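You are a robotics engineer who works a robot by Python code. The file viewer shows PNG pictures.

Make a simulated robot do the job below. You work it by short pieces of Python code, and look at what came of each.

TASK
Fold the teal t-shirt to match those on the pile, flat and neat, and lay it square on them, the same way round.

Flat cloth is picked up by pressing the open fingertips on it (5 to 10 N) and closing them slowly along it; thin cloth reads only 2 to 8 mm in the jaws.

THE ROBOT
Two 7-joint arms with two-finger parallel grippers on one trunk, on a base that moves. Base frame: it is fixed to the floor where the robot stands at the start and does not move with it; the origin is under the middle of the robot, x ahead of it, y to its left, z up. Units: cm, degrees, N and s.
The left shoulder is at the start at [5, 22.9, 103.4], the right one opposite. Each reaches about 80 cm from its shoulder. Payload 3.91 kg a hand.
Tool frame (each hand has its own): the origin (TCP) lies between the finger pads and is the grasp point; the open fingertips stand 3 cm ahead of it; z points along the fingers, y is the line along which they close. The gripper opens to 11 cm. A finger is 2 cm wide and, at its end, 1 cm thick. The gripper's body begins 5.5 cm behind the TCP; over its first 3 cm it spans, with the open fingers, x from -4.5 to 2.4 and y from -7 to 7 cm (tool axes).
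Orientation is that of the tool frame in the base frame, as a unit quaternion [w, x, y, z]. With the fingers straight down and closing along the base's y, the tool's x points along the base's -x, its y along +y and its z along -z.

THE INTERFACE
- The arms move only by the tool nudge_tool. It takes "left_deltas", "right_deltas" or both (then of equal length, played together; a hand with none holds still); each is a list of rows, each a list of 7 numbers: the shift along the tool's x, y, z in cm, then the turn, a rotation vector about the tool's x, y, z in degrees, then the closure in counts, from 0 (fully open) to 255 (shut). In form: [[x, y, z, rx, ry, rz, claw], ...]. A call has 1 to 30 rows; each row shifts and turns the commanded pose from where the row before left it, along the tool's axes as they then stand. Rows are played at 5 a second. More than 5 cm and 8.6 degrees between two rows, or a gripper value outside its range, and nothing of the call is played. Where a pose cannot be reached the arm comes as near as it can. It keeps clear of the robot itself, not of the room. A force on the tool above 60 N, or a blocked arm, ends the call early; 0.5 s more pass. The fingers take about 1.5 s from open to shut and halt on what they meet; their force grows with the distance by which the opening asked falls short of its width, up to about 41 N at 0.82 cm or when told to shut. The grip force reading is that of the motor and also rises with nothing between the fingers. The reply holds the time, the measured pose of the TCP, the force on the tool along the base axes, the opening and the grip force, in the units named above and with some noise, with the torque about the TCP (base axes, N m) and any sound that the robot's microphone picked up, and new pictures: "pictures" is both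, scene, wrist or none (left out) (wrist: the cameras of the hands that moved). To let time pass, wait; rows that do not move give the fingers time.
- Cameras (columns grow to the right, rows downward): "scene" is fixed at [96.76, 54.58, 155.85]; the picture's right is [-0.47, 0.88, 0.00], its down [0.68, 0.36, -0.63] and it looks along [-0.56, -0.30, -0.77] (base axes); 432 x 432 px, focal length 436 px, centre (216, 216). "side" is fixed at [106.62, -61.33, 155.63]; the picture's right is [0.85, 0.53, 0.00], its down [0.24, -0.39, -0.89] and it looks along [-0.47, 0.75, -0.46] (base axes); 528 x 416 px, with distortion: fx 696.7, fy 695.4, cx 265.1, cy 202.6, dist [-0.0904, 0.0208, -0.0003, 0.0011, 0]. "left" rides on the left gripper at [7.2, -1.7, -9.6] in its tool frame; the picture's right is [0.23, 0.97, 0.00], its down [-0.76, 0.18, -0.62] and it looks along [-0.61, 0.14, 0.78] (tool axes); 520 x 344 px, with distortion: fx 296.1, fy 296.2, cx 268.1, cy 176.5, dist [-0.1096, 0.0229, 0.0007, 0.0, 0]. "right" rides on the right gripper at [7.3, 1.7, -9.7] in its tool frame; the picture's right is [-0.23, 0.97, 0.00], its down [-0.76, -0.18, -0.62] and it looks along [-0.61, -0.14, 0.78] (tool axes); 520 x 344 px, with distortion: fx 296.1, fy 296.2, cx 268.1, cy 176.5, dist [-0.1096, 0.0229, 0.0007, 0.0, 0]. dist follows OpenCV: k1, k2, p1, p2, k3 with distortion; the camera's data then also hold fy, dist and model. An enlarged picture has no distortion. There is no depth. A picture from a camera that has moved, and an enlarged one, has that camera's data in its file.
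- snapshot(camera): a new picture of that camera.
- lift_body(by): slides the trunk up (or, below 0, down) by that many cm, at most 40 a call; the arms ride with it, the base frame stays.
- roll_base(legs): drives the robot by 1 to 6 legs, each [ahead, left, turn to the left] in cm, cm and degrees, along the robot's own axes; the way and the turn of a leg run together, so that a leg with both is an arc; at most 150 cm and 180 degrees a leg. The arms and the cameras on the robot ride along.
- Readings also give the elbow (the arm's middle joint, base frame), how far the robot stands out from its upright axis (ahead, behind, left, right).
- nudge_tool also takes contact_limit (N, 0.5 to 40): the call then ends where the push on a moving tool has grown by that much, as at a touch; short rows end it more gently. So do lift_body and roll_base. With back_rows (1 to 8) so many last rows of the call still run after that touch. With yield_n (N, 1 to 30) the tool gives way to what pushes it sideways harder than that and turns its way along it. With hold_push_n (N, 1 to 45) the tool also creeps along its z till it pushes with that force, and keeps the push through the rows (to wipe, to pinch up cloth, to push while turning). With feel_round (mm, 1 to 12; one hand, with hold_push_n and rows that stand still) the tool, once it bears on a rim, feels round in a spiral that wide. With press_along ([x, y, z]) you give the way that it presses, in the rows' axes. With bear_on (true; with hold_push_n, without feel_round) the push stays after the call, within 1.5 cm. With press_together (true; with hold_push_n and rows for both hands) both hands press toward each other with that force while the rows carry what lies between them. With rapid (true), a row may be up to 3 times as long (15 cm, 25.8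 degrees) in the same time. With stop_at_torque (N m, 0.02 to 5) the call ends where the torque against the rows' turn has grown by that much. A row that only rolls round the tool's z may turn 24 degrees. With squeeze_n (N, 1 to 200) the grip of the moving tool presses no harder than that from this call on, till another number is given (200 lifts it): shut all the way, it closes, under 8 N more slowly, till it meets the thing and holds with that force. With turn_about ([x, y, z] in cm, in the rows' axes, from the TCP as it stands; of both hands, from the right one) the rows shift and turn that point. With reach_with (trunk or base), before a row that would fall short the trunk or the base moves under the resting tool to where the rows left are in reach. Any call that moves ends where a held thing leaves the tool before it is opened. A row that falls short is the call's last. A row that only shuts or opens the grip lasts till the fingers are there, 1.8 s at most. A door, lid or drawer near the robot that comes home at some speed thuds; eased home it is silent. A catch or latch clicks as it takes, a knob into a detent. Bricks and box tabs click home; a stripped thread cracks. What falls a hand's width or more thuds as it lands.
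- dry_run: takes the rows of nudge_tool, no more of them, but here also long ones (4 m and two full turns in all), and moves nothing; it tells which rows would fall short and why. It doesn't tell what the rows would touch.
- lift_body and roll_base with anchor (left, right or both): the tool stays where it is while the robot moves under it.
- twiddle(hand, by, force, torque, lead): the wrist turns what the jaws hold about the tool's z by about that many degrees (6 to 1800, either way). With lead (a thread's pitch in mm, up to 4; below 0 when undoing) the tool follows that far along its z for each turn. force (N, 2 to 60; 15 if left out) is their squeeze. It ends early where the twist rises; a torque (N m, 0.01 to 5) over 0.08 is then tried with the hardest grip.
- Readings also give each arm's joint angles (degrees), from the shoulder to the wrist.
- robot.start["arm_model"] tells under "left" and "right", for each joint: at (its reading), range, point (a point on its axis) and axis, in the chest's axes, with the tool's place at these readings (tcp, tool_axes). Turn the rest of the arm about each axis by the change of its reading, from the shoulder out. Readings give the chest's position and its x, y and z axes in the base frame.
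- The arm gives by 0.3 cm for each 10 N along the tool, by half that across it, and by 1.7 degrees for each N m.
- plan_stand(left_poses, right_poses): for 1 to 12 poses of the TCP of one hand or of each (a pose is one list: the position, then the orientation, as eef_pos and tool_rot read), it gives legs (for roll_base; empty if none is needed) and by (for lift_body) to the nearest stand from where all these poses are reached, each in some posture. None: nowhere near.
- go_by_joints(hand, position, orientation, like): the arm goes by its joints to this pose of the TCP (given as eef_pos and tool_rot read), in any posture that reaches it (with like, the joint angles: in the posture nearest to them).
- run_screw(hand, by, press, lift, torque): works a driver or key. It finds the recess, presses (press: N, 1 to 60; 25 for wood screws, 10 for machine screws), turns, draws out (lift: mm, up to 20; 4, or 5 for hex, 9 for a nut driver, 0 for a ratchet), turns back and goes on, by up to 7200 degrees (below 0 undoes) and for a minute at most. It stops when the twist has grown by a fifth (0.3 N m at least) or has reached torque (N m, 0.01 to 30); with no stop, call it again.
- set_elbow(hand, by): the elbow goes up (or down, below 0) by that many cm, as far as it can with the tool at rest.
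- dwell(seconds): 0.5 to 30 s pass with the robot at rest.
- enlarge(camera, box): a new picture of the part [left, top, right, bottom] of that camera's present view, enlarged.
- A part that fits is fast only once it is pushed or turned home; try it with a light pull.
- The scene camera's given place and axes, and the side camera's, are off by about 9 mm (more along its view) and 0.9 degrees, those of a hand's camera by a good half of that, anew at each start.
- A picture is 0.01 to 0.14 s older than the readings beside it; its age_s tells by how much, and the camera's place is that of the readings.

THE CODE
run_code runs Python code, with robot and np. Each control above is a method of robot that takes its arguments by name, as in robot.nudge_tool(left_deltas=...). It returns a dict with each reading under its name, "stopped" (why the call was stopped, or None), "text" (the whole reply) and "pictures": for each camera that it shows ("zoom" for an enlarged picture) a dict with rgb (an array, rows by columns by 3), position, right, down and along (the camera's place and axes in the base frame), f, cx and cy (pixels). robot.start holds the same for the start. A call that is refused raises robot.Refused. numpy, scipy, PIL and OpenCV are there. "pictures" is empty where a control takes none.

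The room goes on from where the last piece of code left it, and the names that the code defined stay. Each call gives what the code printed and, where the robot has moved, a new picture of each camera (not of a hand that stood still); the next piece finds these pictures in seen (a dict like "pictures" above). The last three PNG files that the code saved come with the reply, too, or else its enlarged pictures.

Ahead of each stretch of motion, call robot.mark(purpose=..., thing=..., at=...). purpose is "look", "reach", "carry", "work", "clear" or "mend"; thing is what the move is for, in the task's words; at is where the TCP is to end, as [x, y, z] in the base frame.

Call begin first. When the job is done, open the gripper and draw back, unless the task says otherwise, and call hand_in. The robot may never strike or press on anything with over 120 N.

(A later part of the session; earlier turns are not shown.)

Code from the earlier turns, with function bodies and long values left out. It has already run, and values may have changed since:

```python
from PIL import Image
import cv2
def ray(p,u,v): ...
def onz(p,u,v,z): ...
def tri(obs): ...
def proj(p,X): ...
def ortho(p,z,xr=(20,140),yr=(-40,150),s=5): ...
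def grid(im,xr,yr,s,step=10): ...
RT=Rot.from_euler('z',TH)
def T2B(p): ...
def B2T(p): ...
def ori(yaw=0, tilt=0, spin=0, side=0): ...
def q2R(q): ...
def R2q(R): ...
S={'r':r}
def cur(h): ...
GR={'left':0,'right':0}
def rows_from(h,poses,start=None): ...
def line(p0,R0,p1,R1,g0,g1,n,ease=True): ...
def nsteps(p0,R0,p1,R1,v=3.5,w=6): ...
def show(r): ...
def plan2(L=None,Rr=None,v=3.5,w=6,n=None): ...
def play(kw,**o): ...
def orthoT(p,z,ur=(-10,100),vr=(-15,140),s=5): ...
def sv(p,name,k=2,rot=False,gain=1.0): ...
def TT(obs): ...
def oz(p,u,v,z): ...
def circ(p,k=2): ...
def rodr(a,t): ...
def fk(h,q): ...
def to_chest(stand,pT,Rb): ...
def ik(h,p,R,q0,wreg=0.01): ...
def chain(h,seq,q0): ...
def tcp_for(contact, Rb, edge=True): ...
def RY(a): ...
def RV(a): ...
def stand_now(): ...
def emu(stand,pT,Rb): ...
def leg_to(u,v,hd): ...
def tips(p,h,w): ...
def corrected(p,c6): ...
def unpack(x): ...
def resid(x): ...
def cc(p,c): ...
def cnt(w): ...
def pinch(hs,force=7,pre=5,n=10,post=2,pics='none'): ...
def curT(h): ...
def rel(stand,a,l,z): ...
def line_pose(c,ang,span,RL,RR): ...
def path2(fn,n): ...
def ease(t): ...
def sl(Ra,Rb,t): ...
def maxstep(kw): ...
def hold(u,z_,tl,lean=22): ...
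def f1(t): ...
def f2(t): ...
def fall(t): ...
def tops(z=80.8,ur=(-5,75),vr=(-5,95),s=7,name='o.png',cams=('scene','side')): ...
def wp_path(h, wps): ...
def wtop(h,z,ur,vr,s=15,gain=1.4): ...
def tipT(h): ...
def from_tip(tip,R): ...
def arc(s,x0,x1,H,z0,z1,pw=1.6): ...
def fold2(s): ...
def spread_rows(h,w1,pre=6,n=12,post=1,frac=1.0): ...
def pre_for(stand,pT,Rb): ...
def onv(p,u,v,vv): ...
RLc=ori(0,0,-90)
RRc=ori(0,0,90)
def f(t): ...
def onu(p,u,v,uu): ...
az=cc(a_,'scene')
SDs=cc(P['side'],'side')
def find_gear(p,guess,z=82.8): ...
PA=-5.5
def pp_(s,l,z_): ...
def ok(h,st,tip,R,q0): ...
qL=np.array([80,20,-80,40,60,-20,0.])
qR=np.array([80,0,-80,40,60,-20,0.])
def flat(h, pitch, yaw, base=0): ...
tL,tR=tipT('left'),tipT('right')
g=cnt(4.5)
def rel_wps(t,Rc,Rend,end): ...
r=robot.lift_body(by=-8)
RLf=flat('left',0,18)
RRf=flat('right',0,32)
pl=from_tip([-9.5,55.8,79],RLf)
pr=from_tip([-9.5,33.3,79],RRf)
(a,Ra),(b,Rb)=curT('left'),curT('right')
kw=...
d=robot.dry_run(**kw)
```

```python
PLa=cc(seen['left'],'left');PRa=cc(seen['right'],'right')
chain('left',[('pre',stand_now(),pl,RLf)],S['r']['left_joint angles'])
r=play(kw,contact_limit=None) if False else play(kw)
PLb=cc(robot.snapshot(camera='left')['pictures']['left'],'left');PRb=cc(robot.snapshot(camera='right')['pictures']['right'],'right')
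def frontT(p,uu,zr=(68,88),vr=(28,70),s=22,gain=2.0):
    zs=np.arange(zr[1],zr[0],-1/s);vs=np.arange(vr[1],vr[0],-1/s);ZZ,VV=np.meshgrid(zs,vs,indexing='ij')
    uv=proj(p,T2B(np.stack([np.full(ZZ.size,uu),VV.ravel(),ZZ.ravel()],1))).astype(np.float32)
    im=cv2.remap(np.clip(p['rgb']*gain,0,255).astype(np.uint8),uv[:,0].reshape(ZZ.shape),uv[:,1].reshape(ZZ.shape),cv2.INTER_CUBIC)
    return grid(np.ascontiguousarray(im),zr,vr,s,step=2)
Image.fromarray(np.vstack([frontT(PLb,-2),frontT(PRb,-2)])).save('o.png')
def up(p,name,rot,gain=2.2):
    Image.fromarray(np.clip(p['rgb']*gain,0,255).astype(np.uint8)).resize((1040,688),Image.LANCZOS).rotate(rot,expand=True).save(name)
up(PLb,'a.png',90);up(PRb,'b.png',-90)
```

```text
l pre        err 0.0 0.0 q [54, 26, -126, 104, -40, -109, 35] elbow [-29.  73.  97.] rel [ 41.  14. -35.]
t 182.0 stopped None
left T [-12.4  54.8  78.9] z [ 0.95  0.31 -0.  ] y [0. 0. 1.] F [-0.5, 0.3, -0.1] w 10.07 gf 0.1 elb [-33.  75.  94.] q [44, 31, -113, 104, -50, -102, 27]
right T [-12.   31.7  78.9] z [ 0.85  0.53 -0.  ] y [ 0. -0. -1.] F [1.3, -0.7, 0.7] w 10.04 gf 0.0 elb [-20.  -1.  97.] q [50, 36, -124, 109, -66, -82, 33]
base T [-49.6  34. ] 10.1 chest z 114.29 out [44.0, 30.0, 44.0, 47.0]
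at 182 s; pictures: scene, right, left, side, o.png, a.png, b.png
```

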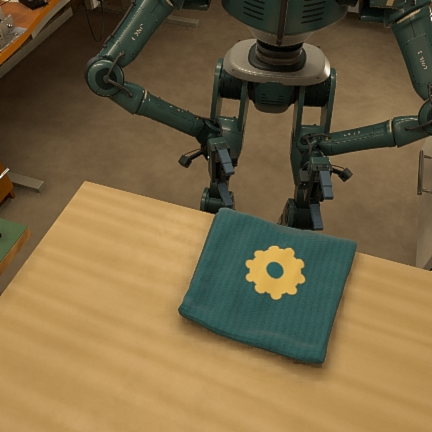

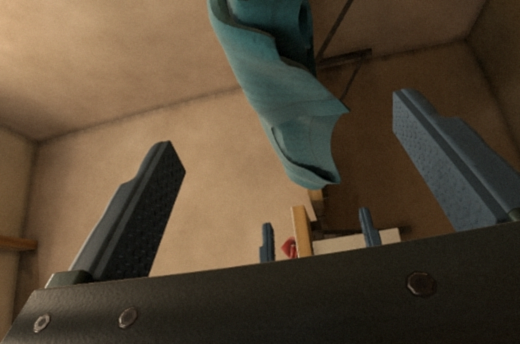

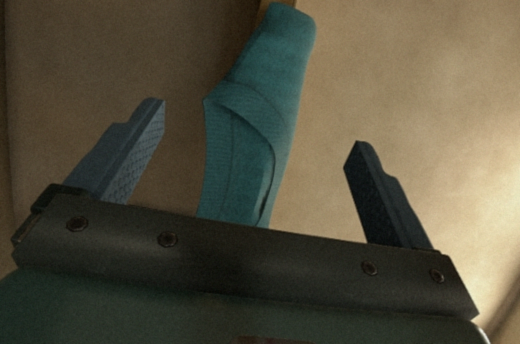

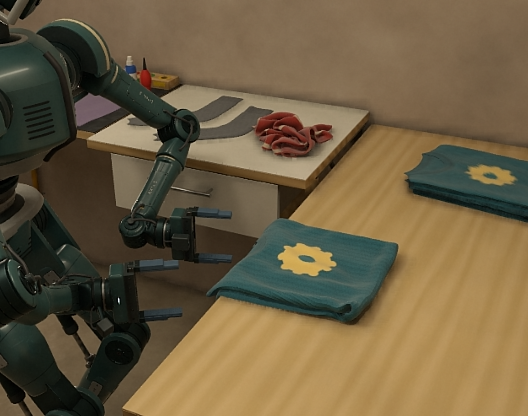

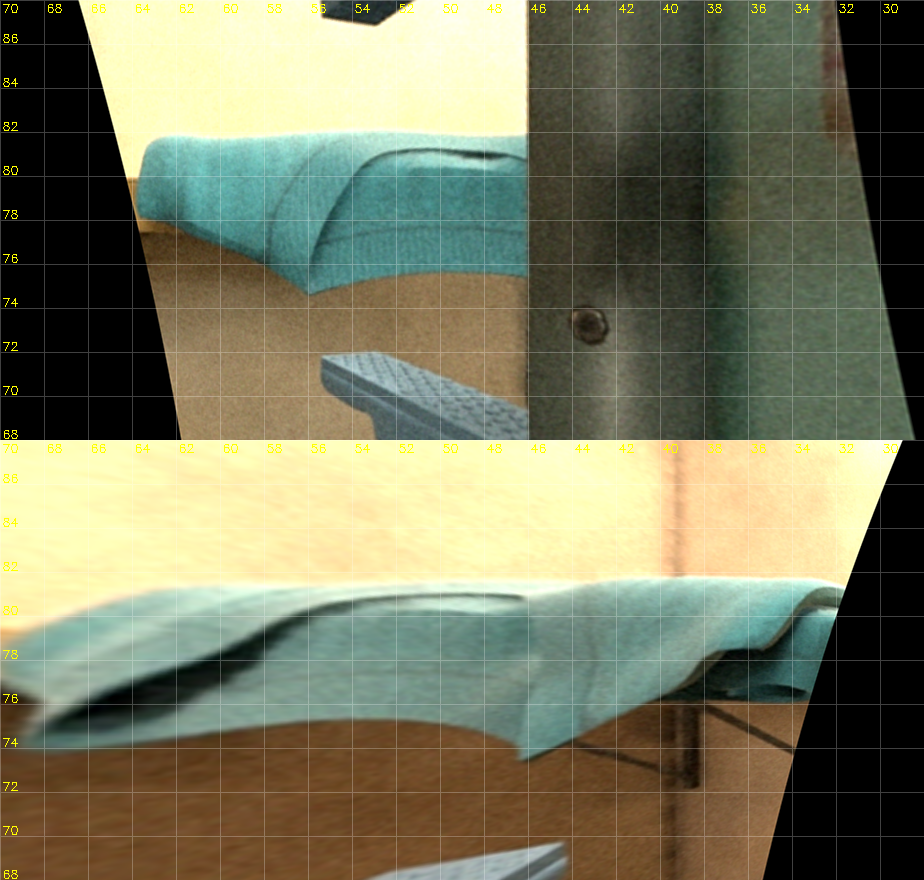

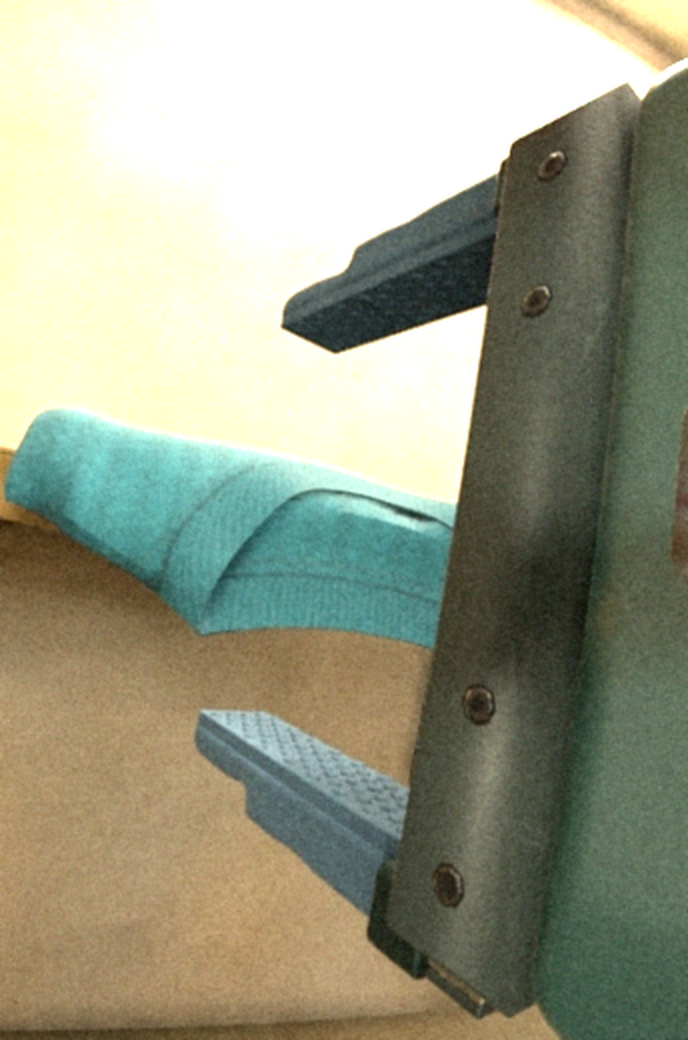

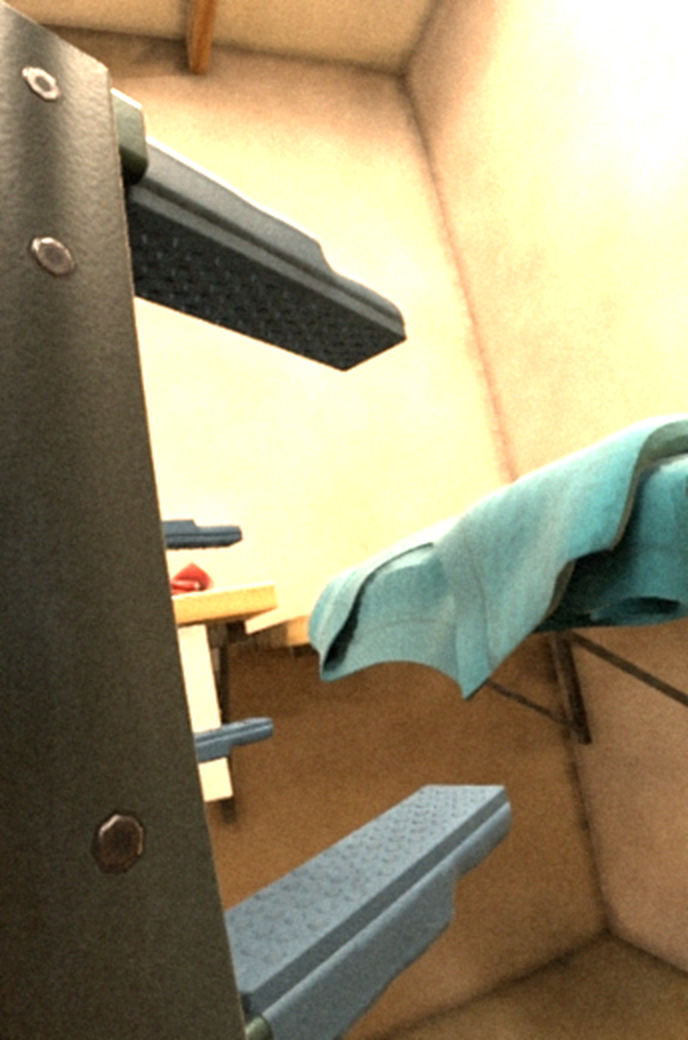

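```python
zl=robot.enlarge(camera='left',box=[190,0,330,130])['pictures']['zoom'];zr=robot.enlarge(camera='right',box=[200,0,360,200])['pictures']['zoom']
def up2(p,name,rot,gain,k=2):
    im=Image.fromarray(np.clip(p['rgb']*gain,0,255).astype(np.uint8));im.resize((im.width*k,im.height*k),Image.LANCZOS).rotate(rot,expand=True).save(name)
up2(zl,'a.png',90,2.4);up2(zr,'b.png',-90,2.6)
print('tipL',TT([(PLb,203,100),(PLa,119,86),(PRb,340,183)]))
print('tipR',TT([(PRb,348,110),(PRa,463,87)]))
print('cornerL',TT([(PLb,272,3),(PLa,180,18)]))
```

```text
tipL (array([-5.4, 56.6, 75.1]), [0.18, 0.31, 0.31])
tipR (array([-4.8, 41.7, 74.3]), [0.34, 0.34])
cornerL (array([-3.6, 63.4, 78.3]), [0.04, 0.04])
at 182 s; pictures: a.png, b.png
```

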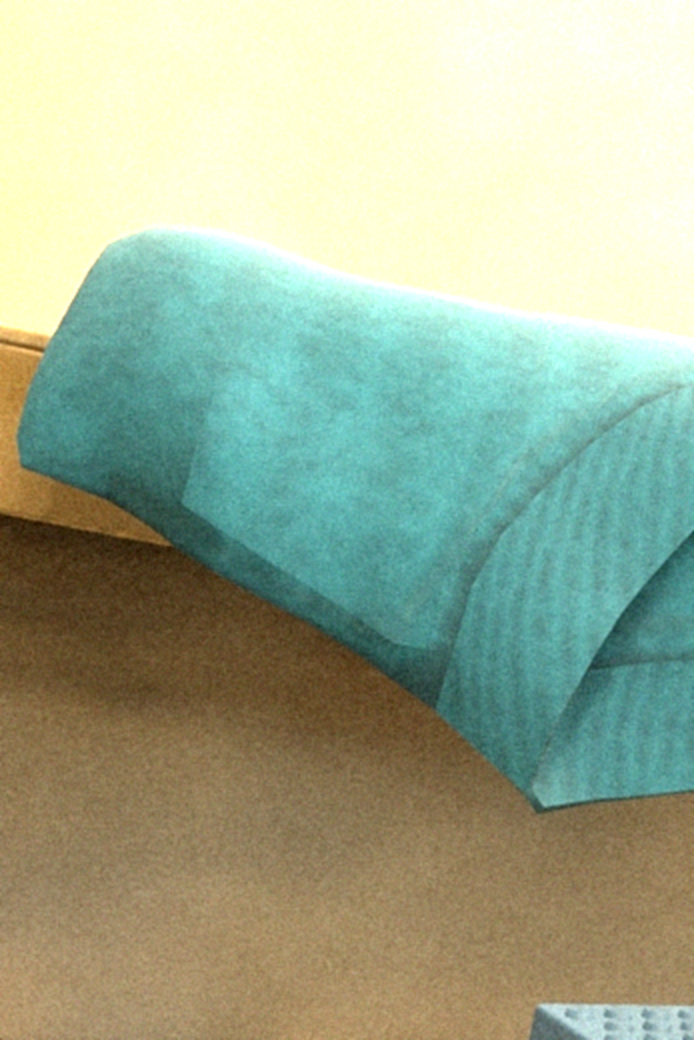

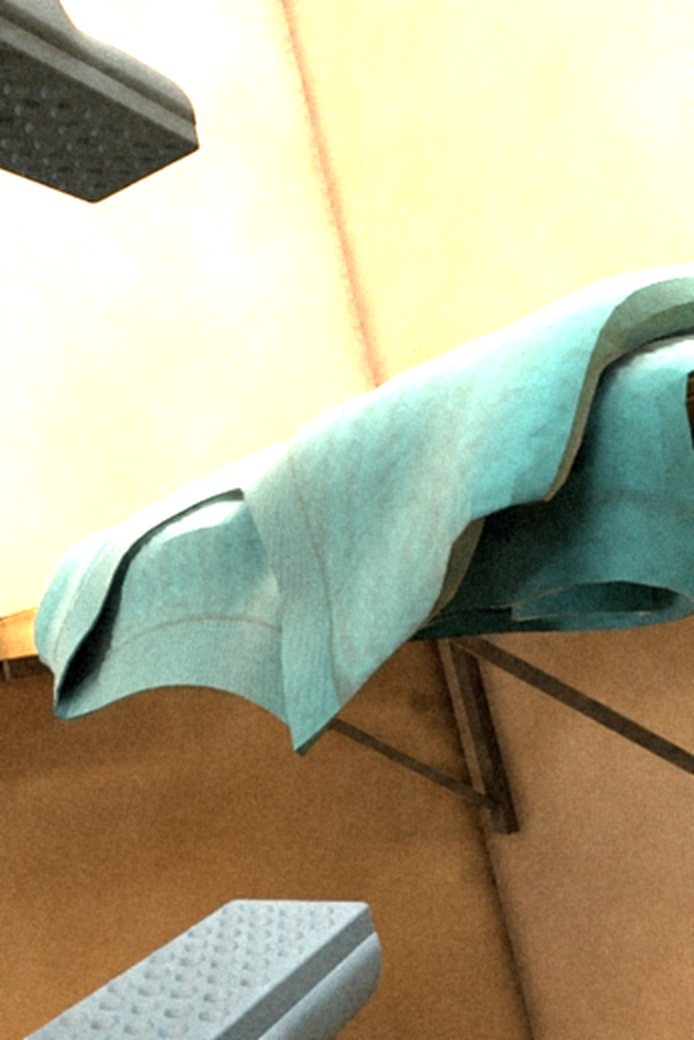

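```python
kw=plan2((from_tip([0.8,60.0,79.0],RLf),RLf,0),(from_tip([0.8,38.5,79.0],RRf),RRf,0),n=6)
print(robot.dry_run(**kw)['text'])
r=play(kw,contact_limit=6)
PLc=cc(robot.snapshot(camera='left')['pictures']['left'],'left');PRc=cc(robot.snapshot(camera='right')['pictures']['right'],'right')
up(PLc,'a.png',90,2.0);up(PRc,'b.png',-90,2.2)
```

```text
every row is in reach
t 187.1 stopped None
left T [-2.  59.2 79. ] z [0.95 0.31 0.  ] y [-0. -0.  1.] F [-0.2, -0.2, 0.1] w 10.97 gf 0.0 elb [-31.  75.  96.] q [51, 31, -108, 90, -43, -86, 33]
right T [-1.7 36.8 79. ] z [0.85 0.53 0.  ] y [-0.  0. -1.] F [1.2, -0.9, 0.8] w 11.0 gf 0.1 elb [-17.   3.  98.] q [55, 29, -116, 94, -57, -69, 38]
base T [-49.6  34. ] 10.1 chest z 114.33 out [55.0, 30.0, 44.0, 43.0]
at 187 s; pictures: scene, right, left, side, a.png, b.png
```

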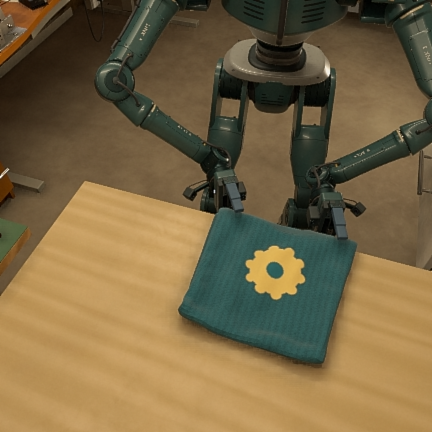

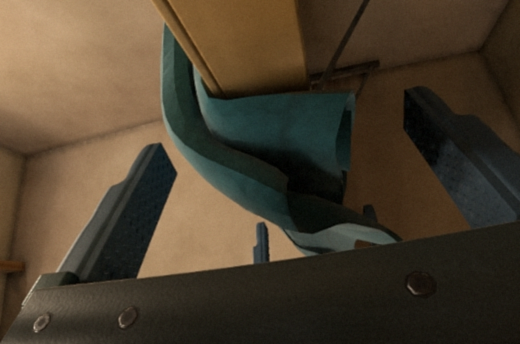

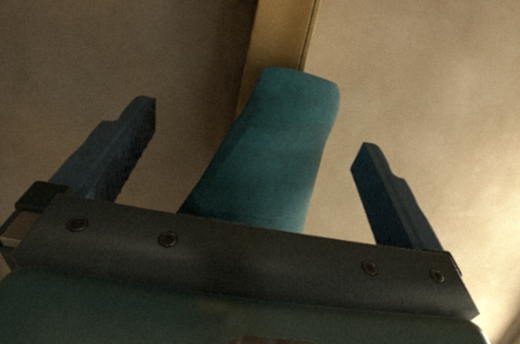

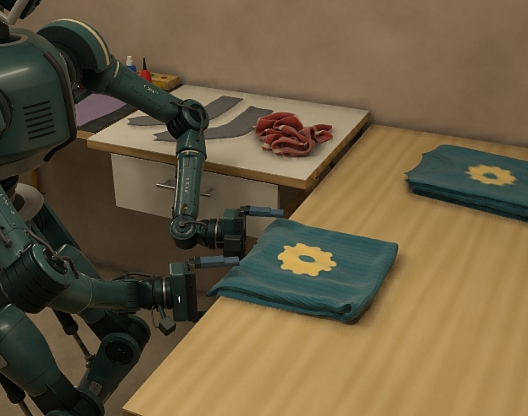

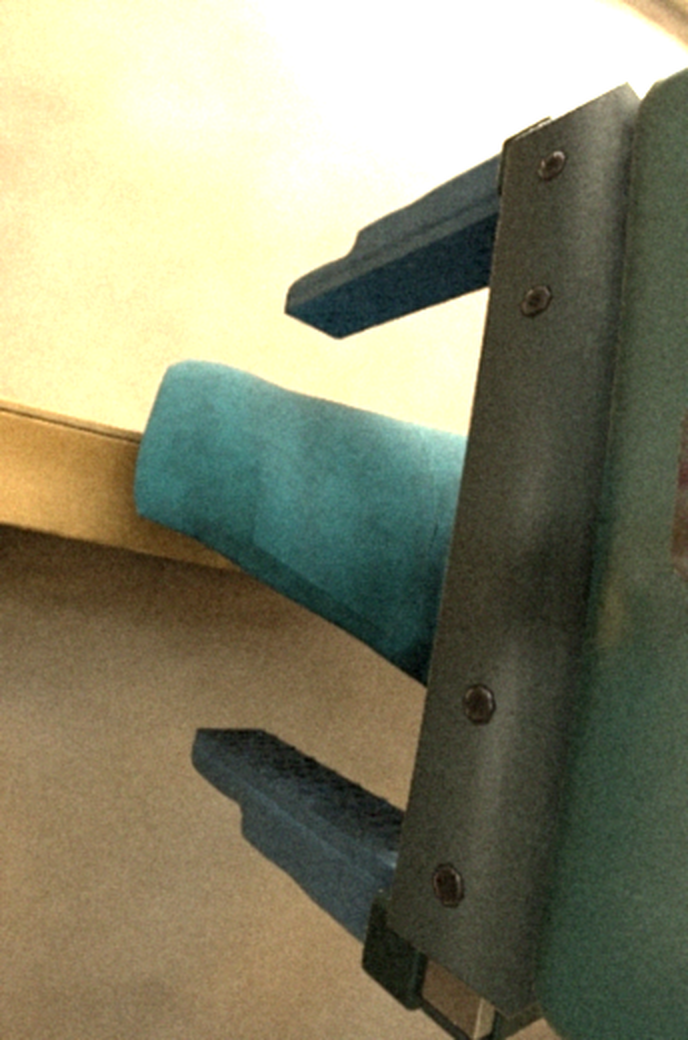

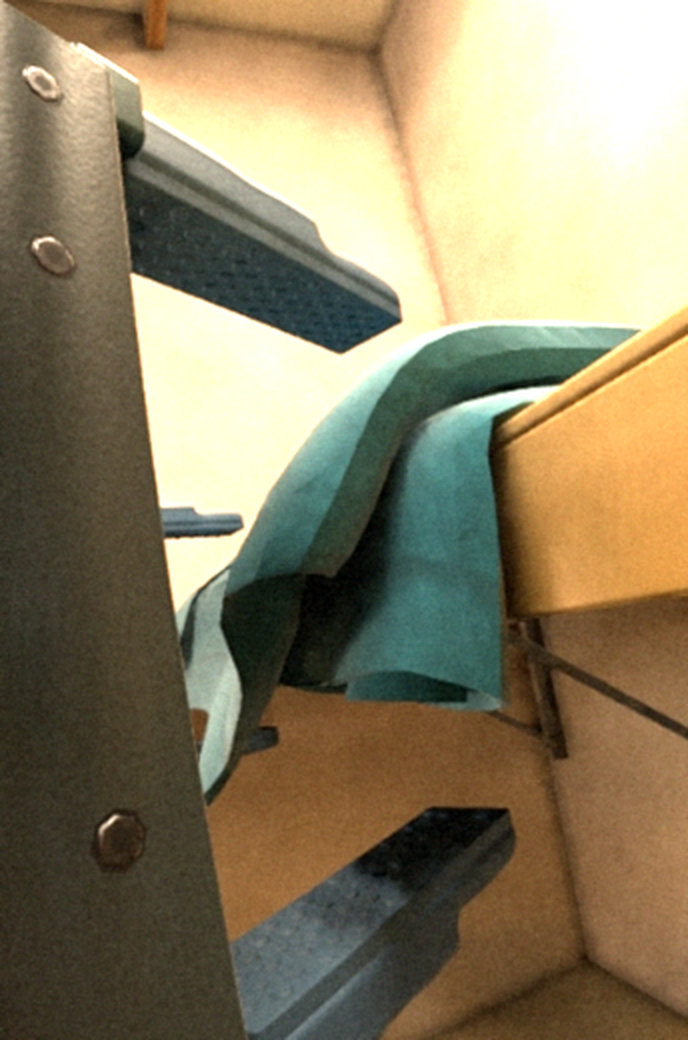

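```python
print('R corner',TT([(az,54,299),(SDs,263.9,264.4)]))
print('L corner',TT([(az,495/2,349),(SDs,313,207.9)]))
print('L valley',TT([(az,445/2,617/2),(SDs,287,212.5)]))
print('mid',TT([(az,270/2,602/2),(SDs,272,239)]))
print('L shoulder',TT([(az,568/2,678/2),(SDs,304,210)]))
print('hem R now',TT([(PRc,355,93),(PRb,313,8)]))
print('table lower edge',[onu(PRc,u,v,uu).tolist() for uu in (-0.5,-1.0) for u,v in [(307,88),(297,5)]])
print('table upper edge',[onu(PRc,u,v,uu).tolist() for uu in (-0.5,-1.0) for u,v in [(215,95),(155,0)]])
print('left cam lower',[onu(PLc,u,v,uu).tolist() for uu in (-0.5,-1.0) for u,v in [(236,115),(257,2)]],'upper',[onu(PLc,u,v,uu).tolist() for uu in (-0.5,-1.0) for u,v in [(304,68),(319,2)]])
print(B2T(PRc['position']),B2T(PLc['position']))
zr=robot.enlarge(camera='right',box=[260,70,420,260])['pictures']['zoom'];up2(zr,'b.png',-90,4.0)
zl=robot.enlarge(camera='left',box=[170,60,300,220])['pictures']['zoom'];up2(zl,'a.png',90,3.5)
```

```text
R corner (array([ 7. , 36.9, 86.6]), [0.12, 0.12])
L corner (array([ 8.6, 58.2, 88.8]), [0.01, 0.01])
L valley (array([ 4.1, 54.8, 88.5]), [0.08, 0.08])
mid (array([ 4.8, 45.6, 87. ]), [0.05, 0.05])
L shoulder (array([ 4.9, 61.7, 86.3]), [0.56, 0.56])
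hem R now (array([ 0.5, 36.1, 75.7]), [0.08, 0.08])
table lower edge [[-0.5, 33.8, 77.5], [-0.5, 31.0, 77.5], [-1.0, 33.1, 77.6], [-1.0, 30.5, 77.5]]
table upper edge [[-0.5, 33.2, 80.1], [-0.5, 30.0, 80.0], [-1.0, 32.5, 79.8], [-1.0, 29.6, 79.8]]
left cam lower [[-0.5, 61.2, 77.5], [-0.5, 66.2, 77.5], [-1.0, 61.3, 77.5], [-1.0, 66.1, 77.5]] upper [[-0.5, 63.9, 80.2], [-0.5, 66.8, 80.2], [-1.0, 63.9, 80.1], [-1.0, 66.7, 80.1]]
[-5.62563284 26.5963909  77.77012415] [-14.53550405  63.47968944  77.64796877]
at 187 s; pictures: b.png, a.png
```

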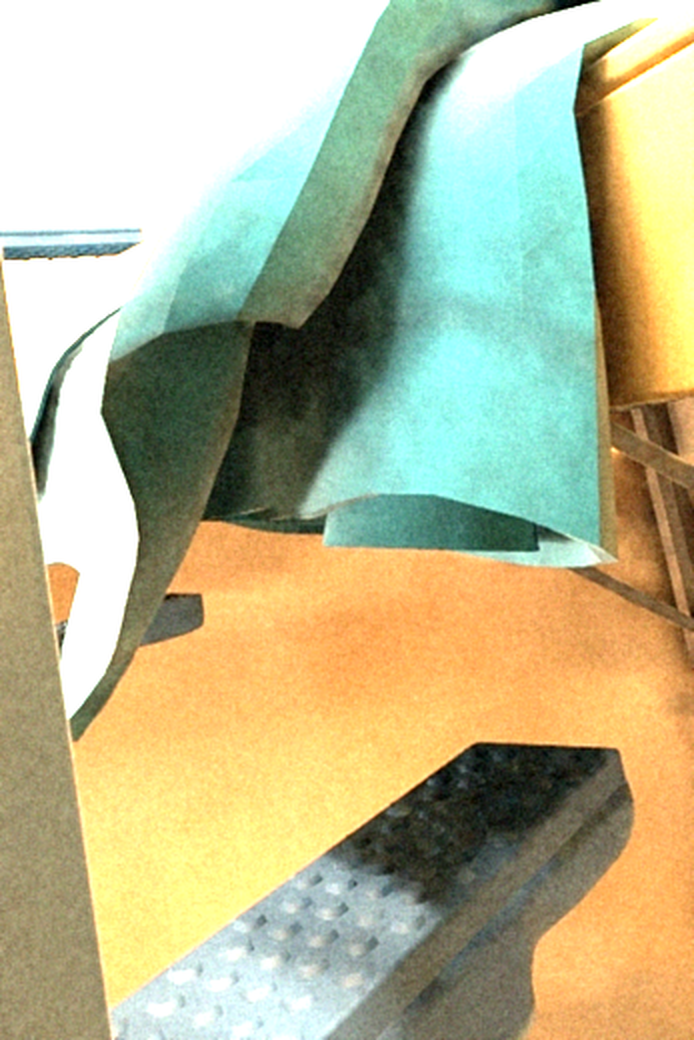

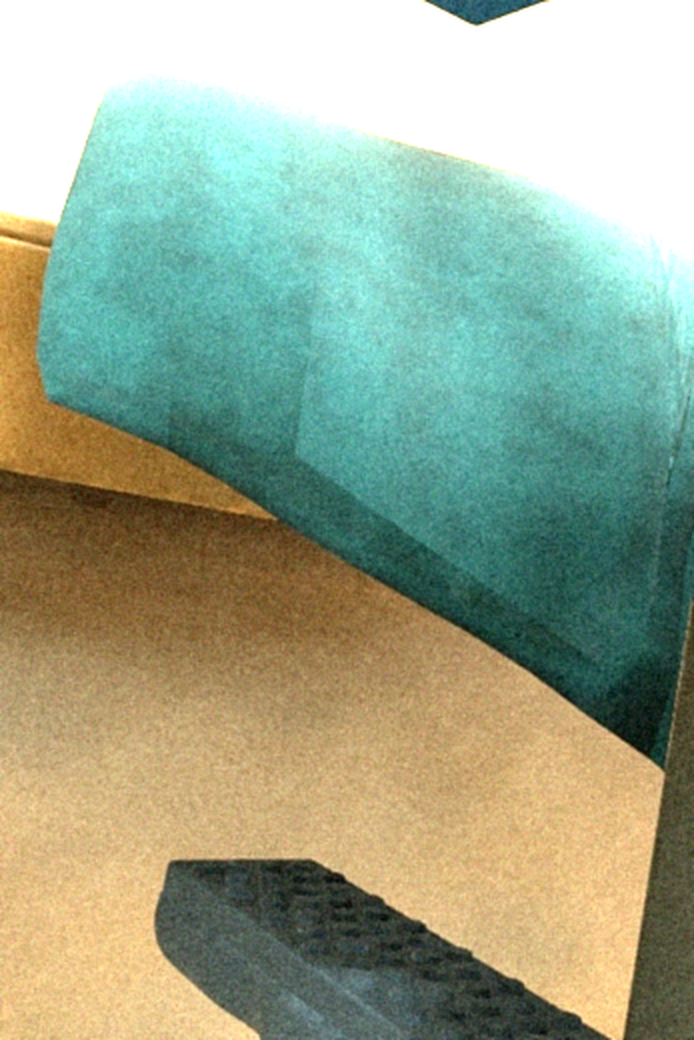

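```python
robot.mark(purpose='reach',thing='teal t-shirt: draw its left corner farther over the table edge',at=T2B(from_tip([0.3,59.3,75.8],RLf)).tolist())
r=play({'left_deltas':wp_path('left',[(from_tip([2.5,59.3,78.3],RLf),RLf,0,3),(from_tip([2.5,59.3,76.2],RLf),RLf,0,3)])})
R=cur('left')[1];dn=R.inv().apply([0,0,-1.]);bk=R.inv().apply(RT.apply([-1.,0,0]))
r=play({'left_deltas':[[0]*7]*6+[[*(bk*0.44),0,0,0,0]]*5+[[0]*7]},hold_push_n=4,press_along=dn.tolist())
tops(z=82,ur=(-14,40),vr=(20,80),s=11)
up(cc(robot.snapshot(camera='left')['pictures']['left'],'left'),'a.png',90,2.2)
```

```text
t 188.8 stopped None
left T [-0.4 58.4 76.2] z [0.95 0.31 0.  ] y [-0. -0.  1.] F [-0.1, 0.0, 0.5] w 10.97 gf 0.2 elb [-30.  73.  95.] q [49, 26, -108, 80, -43, -83, 37]
right T [-1.7 36.9 79. ] z [0.85 0.53 0.  ] y [ 0.  0. -1.] F [1.3, -1.0, 0.8] w 11.0 gf 0.1 elb [-17.   3.  98.] q [55, 28, -116, 93, -57, -69, 38]
base T [-49.6  34. ] 10.1 chest z 114.4 out [56.0, 30.0, 42.0, 43.0]
t 191.5 stopped None
left T [-2.5 58.4 75.5] z [0.95 0.31 0.  ] y [-0. -0.  1.] F [1.5, -0.1, 3.3] w 11.0 gf 0.8 elb [-31.  73.  95.] q [47, 27, -108, 82, -45, -86, 37]
right T [-1.7 36.8 79. ] z [0.85 0.53 0.  ] y [-0.  0. -1.] F [1.4, -1.0, 0.9] w 11.0 gf 0.0 elb [-17.   3.  98.] q [55, 28, -116, 93, -57, -69, 38]
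base T [-49.6  34. ] 10.1 chest z 114.4 out [54.0, 30.0, 42.0, 43.0]
at 192 s; pictures: scene, left, side, o.png, a.png
```

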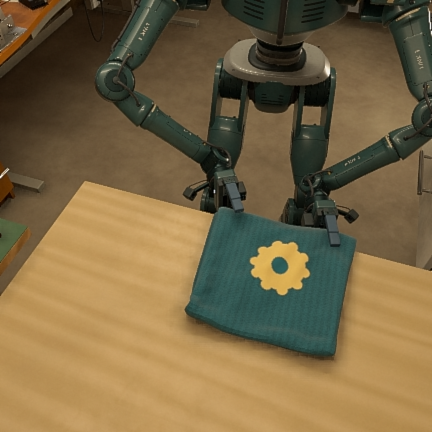

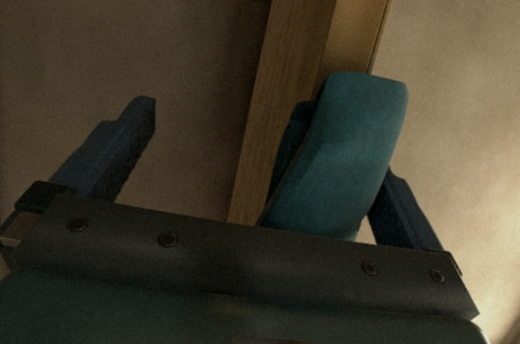

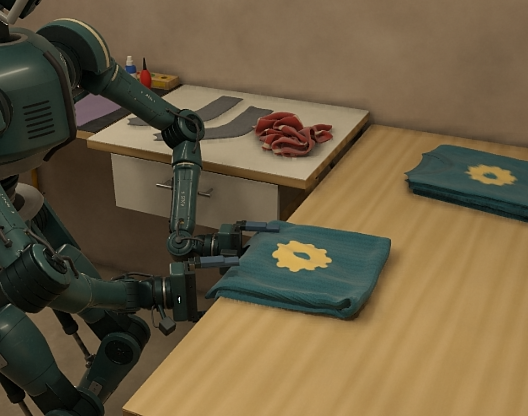

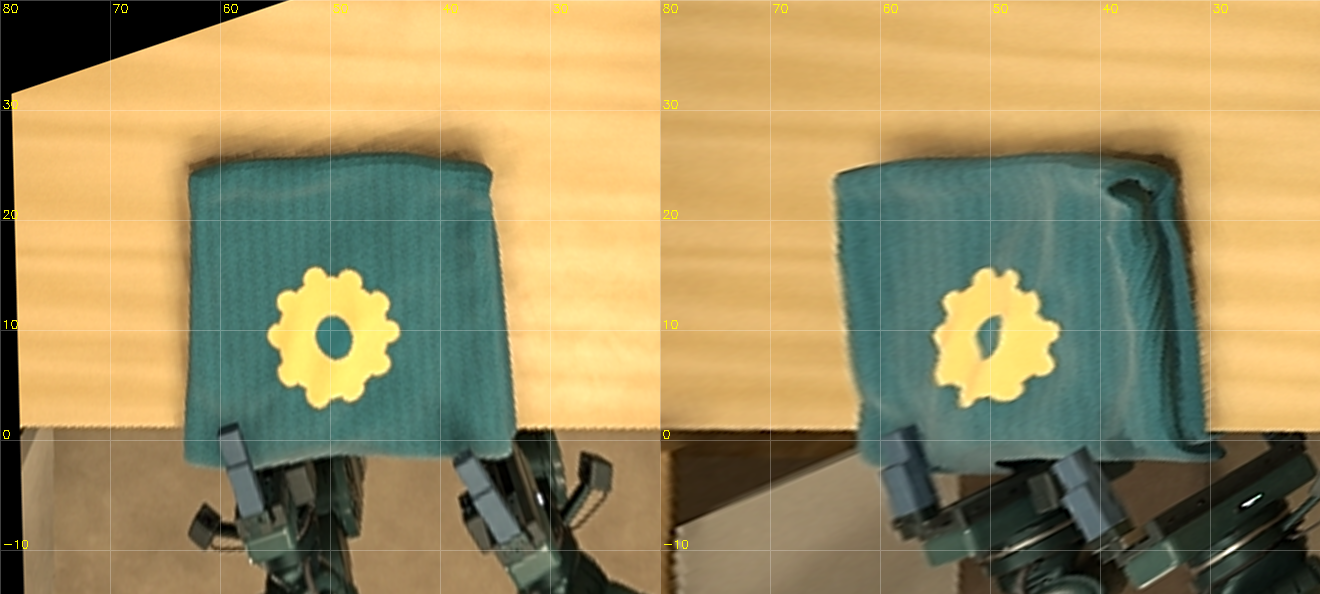

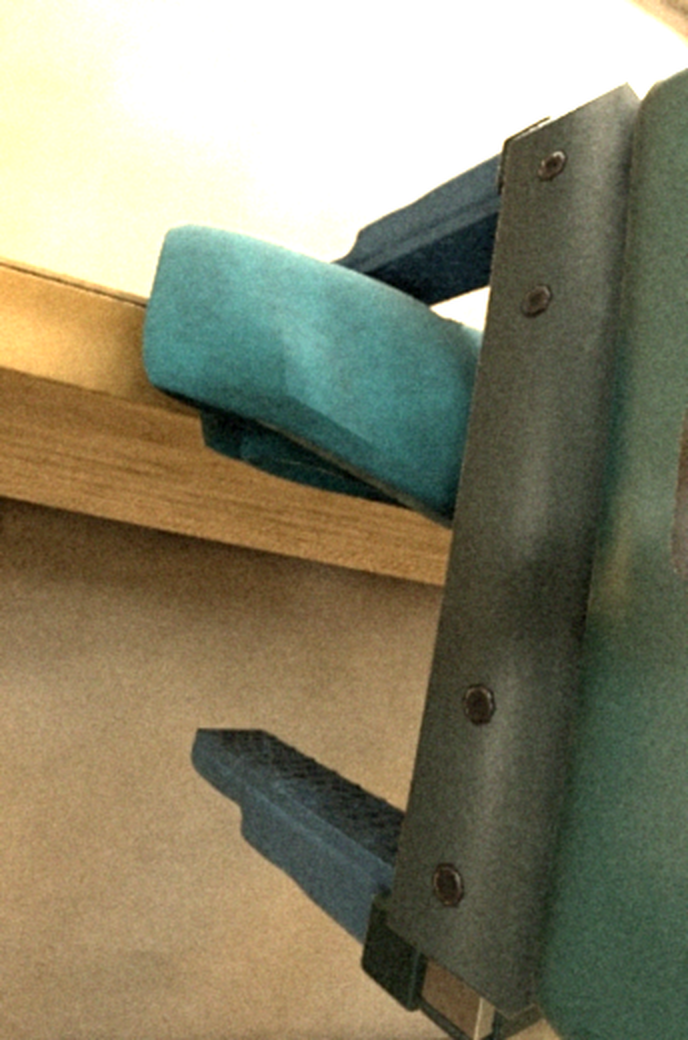

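```python
PLd=cc(robot.snapshot(camera='left')['pictures']['left'],'left');PRd=cc(robot.snapshot(camera='right')['pictures']['right'],'right')
print('hem L',onu(PLd,297,102.5,-0.7),onu(PLd,283,130,-0.7),onu(PLd,271,190,-0.7))
up(PRd,'b.png',-90,2.2)
def sc(R,v,pts): return [(from_tip([u,v,zp_+w/2],R),R,cnt(w),n_) for u,zp_,w,n_ in pts]
A_L=[(0.4,73.0,11,2),(2.6,74.2,10,3),(2.2,75.9,9.3,3),(-1.15,77.0,9.3,5)]
A_R=[(1.6,73.7,11,2),(2.8,74.2,10,3),(2.3,75.9,9.3,3),(-1.35,77.0,9.3,5)]
kw={'left_deltas':wp_path('left',sc(RLf,59.8,A_L)),'right_deltas':wp_path('right',sc(RRf,38.6,A_R))}
print(maxstep(kw));d=robot.dry_run(**kw);print(d['text'])
robot.mark(purpose='reach',thing='teal t-shirt, shoulders and hem together',at=T2B(from_tip([-1.15,59.8,80.7],RLf)).tolist())
r=play(kw)
up(cc(robot.snapshot(camera='left')['pictures']['left'],'left'),'a.png',90,2.4);up(cc(robot.snapshot(camera='right')['pictures']['right'],'right'),'c.png',-90,2.4)
```

```text
hem L [-0.7 61.5 76.8] [-0.7 60.1 76.5] [-0.7 56.8 76.6]
{'left_deltas': (np.float64(1.5), np.float64(0.1), 13), 'right_deltas': (np.float64(0.8), np.float64(0.1), 13)}
every row is in reach
t 195.4 stopped None
left T [-4.1 58.9 81.5] z [ 0.95  0.31 -0.  ] y [-0.  0.  1.] F [-0.3, 0.0, -0.2] w 9.27 gf 0.1 elb [-32.  77.  97.] q [51, 35, -107, 99, -43, -89, 29]
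right T [-3.9 37.1 81.7] z [ 0.85  0.53 -0.  ] y [-0. -0. -1.] F [1.3, -0.6, 0.8] w 9.21 gf 0.2 elb [-16.   2.  98.] q [57, 30, -117, 102, -54, -73, 33]
base T [-49.6  34. ] 10.1 chest z 114.26 out [53.0, 30.0, 46.0, 44.0]
at 196 s; pictures: scene, right, left, side, b.png, a.png, c.png
```

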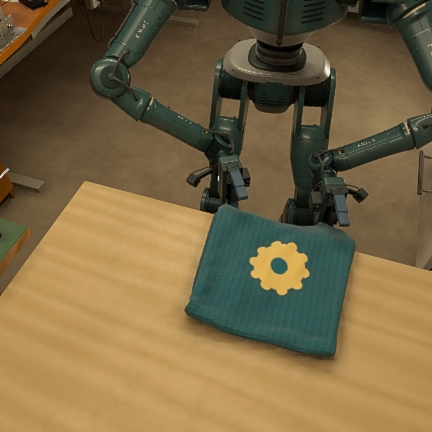

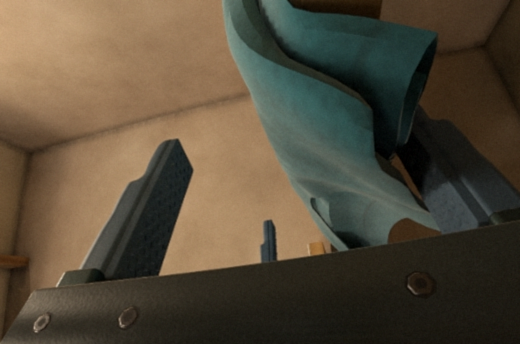

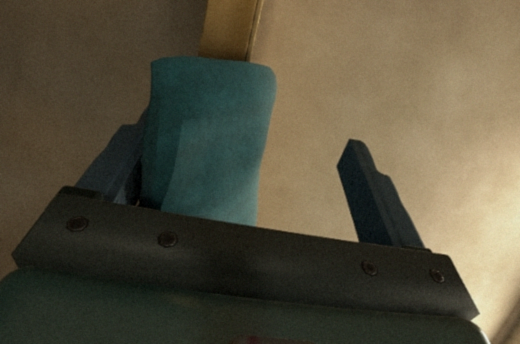

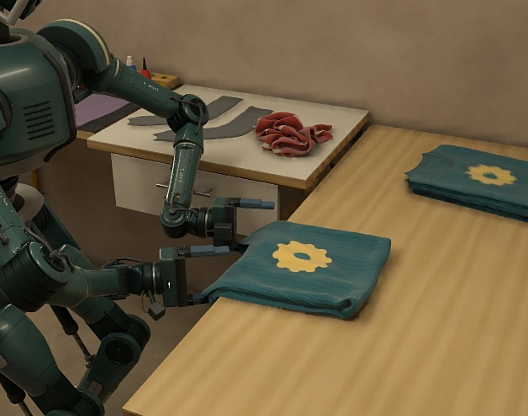

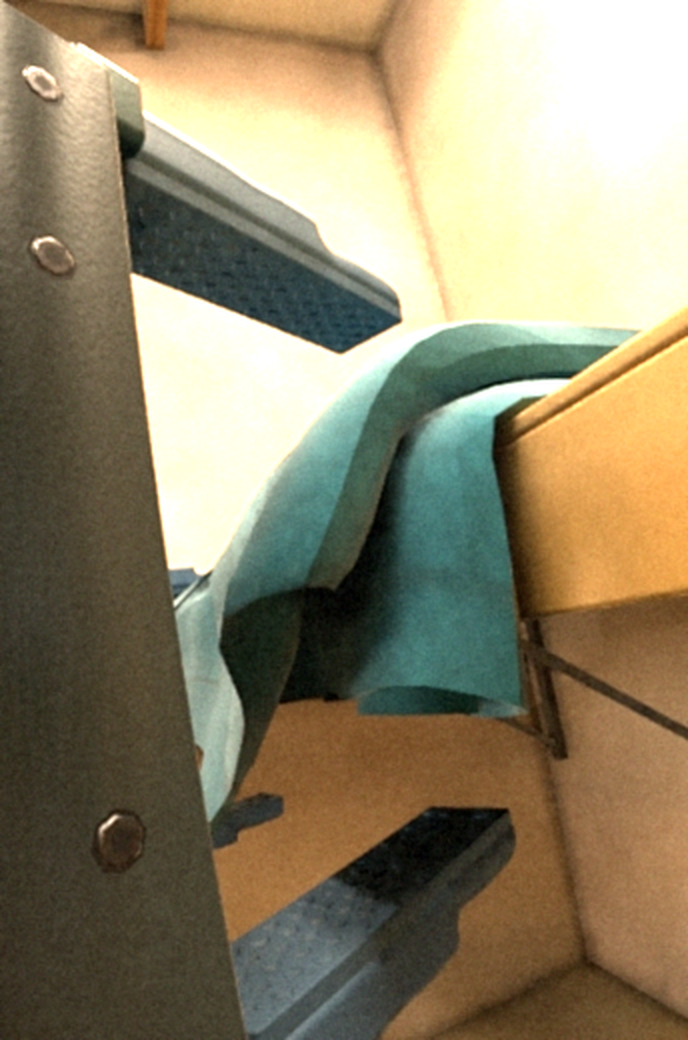

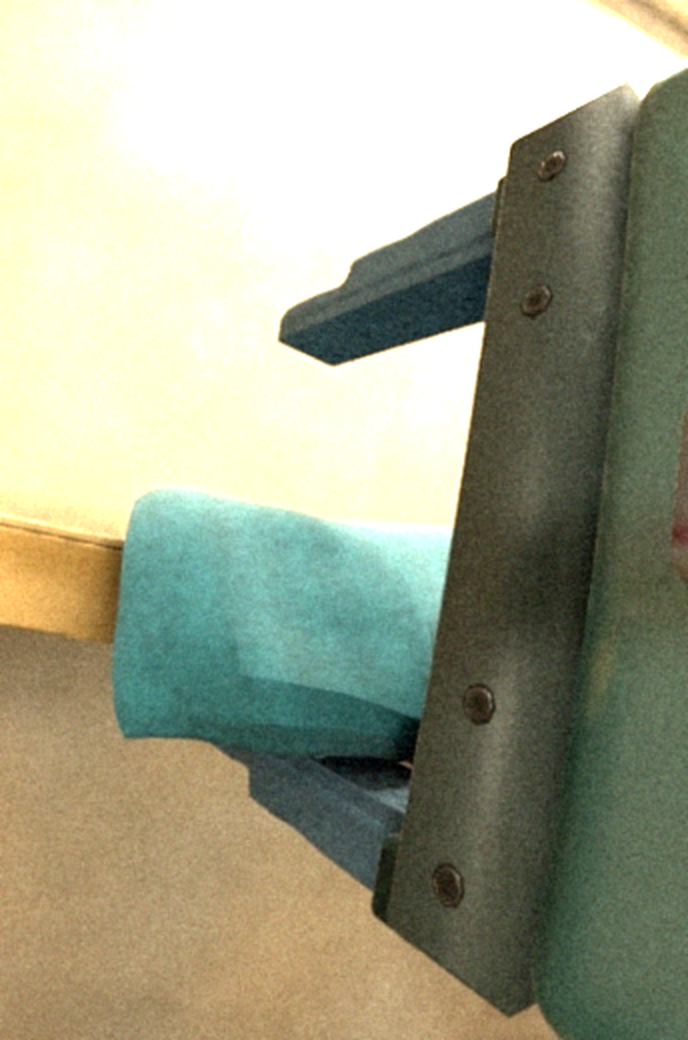

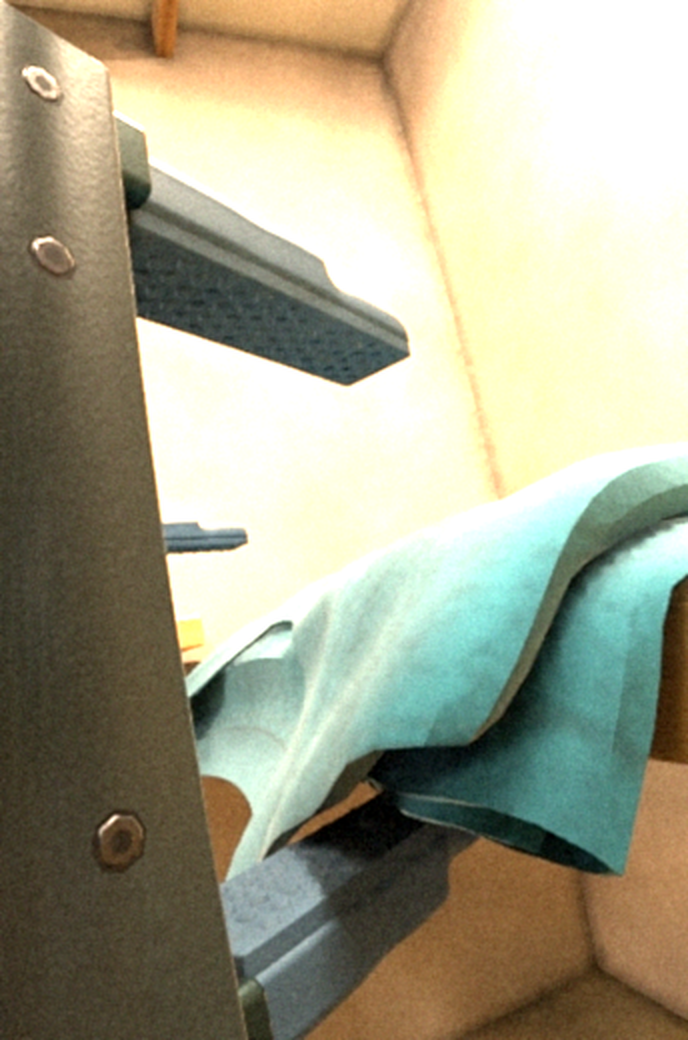

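```python
import inspect
print(curT('left')[0], curT('right')[0], tipT('left'), tipT('right'), GR)
print(S['r']['text'][:2500])
```

```text
[-4.09208298 58.88751784 81.52      ] [-3.89093484 37.05985329 81.67      ] [-1.24379276 59.8294525  81.51861949] [-1.34514186 38.64695957 81.66436633] {'left': 39.40909090909088, 'right': 39.40909090909088}
clock: 195.4
left_eef_pos: [34.45, 51.28, 81.52]
left_tool_rot: [0.372, 0.371, 0.602, 0.601]
left_ft_force: [-0.3, 0.0, -0.2]
left_torque: [0.02, -0.02, -0.02]
left_gripper_width: 9.27
left_grasp_force: 0.1
left_joint angles: [51.3, 34.6, -107.1, 99.1, -43.1, -89.4, 28.9]
left_elbow: [4.39, 64.89, 97.19]
right_eef_pos: [37.8, 29.71, 81.67]
right_tool_rot: [-0.641, 0.642, -0.298, 0.297]
right_ft_force: [1.3, -0.6, 0.8]
right_torque: [-0.06, 0.09, 0.19]
right_gripper_width: 9.21
right_grasp_force: 0.2
right_joint angles: [56.9, 30.3, -117.2, 101.9, -54.4, -72.7, 32.8]
right_elbow: [30.4, -6.49, 98.39]
left joints allow a turn about the tool's z of: [220.0, -160.0]
right joints allow a turn about the tool's z of: [150.0, -220.0]
trunk travel left (down, up): [-36.3, 14.0]
robot x, y, heading: [-6.99, 20.05, 18.4]
stands out: [53.0, 30.0, 46.0, 44.0]
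chest position: [-7.51, 20.01, 114.26]
chest axes: [[0.9497, 0.3133, 0.0], [-0.3133, 0.9497, 0.0], [0.0, 0.0, 1.0]]
stops so far: 3
at 196 s; pictures: none, as the robot has not moved
```

```python
P={c:robot.snapshot(camera=c)['pictures'][c] for c in ['left','right','scene','side']}
up(P['left'],'l.png',90,1.8); up(P['right'],'r.png',-90,1.8)
a=Image.fromarray(P['scene']['rgb']).resize((864,864),Image.LANCZOS); b=Image.fromarray(P['side']['rgb']).resize((1096,864),Image.LANCZOS)
Image.fromarray(np.hstack([np.array(a),np.array(b)])).save('s.png')
```

```text
at 196 s; pictures: l.png, r.png, s.png
```

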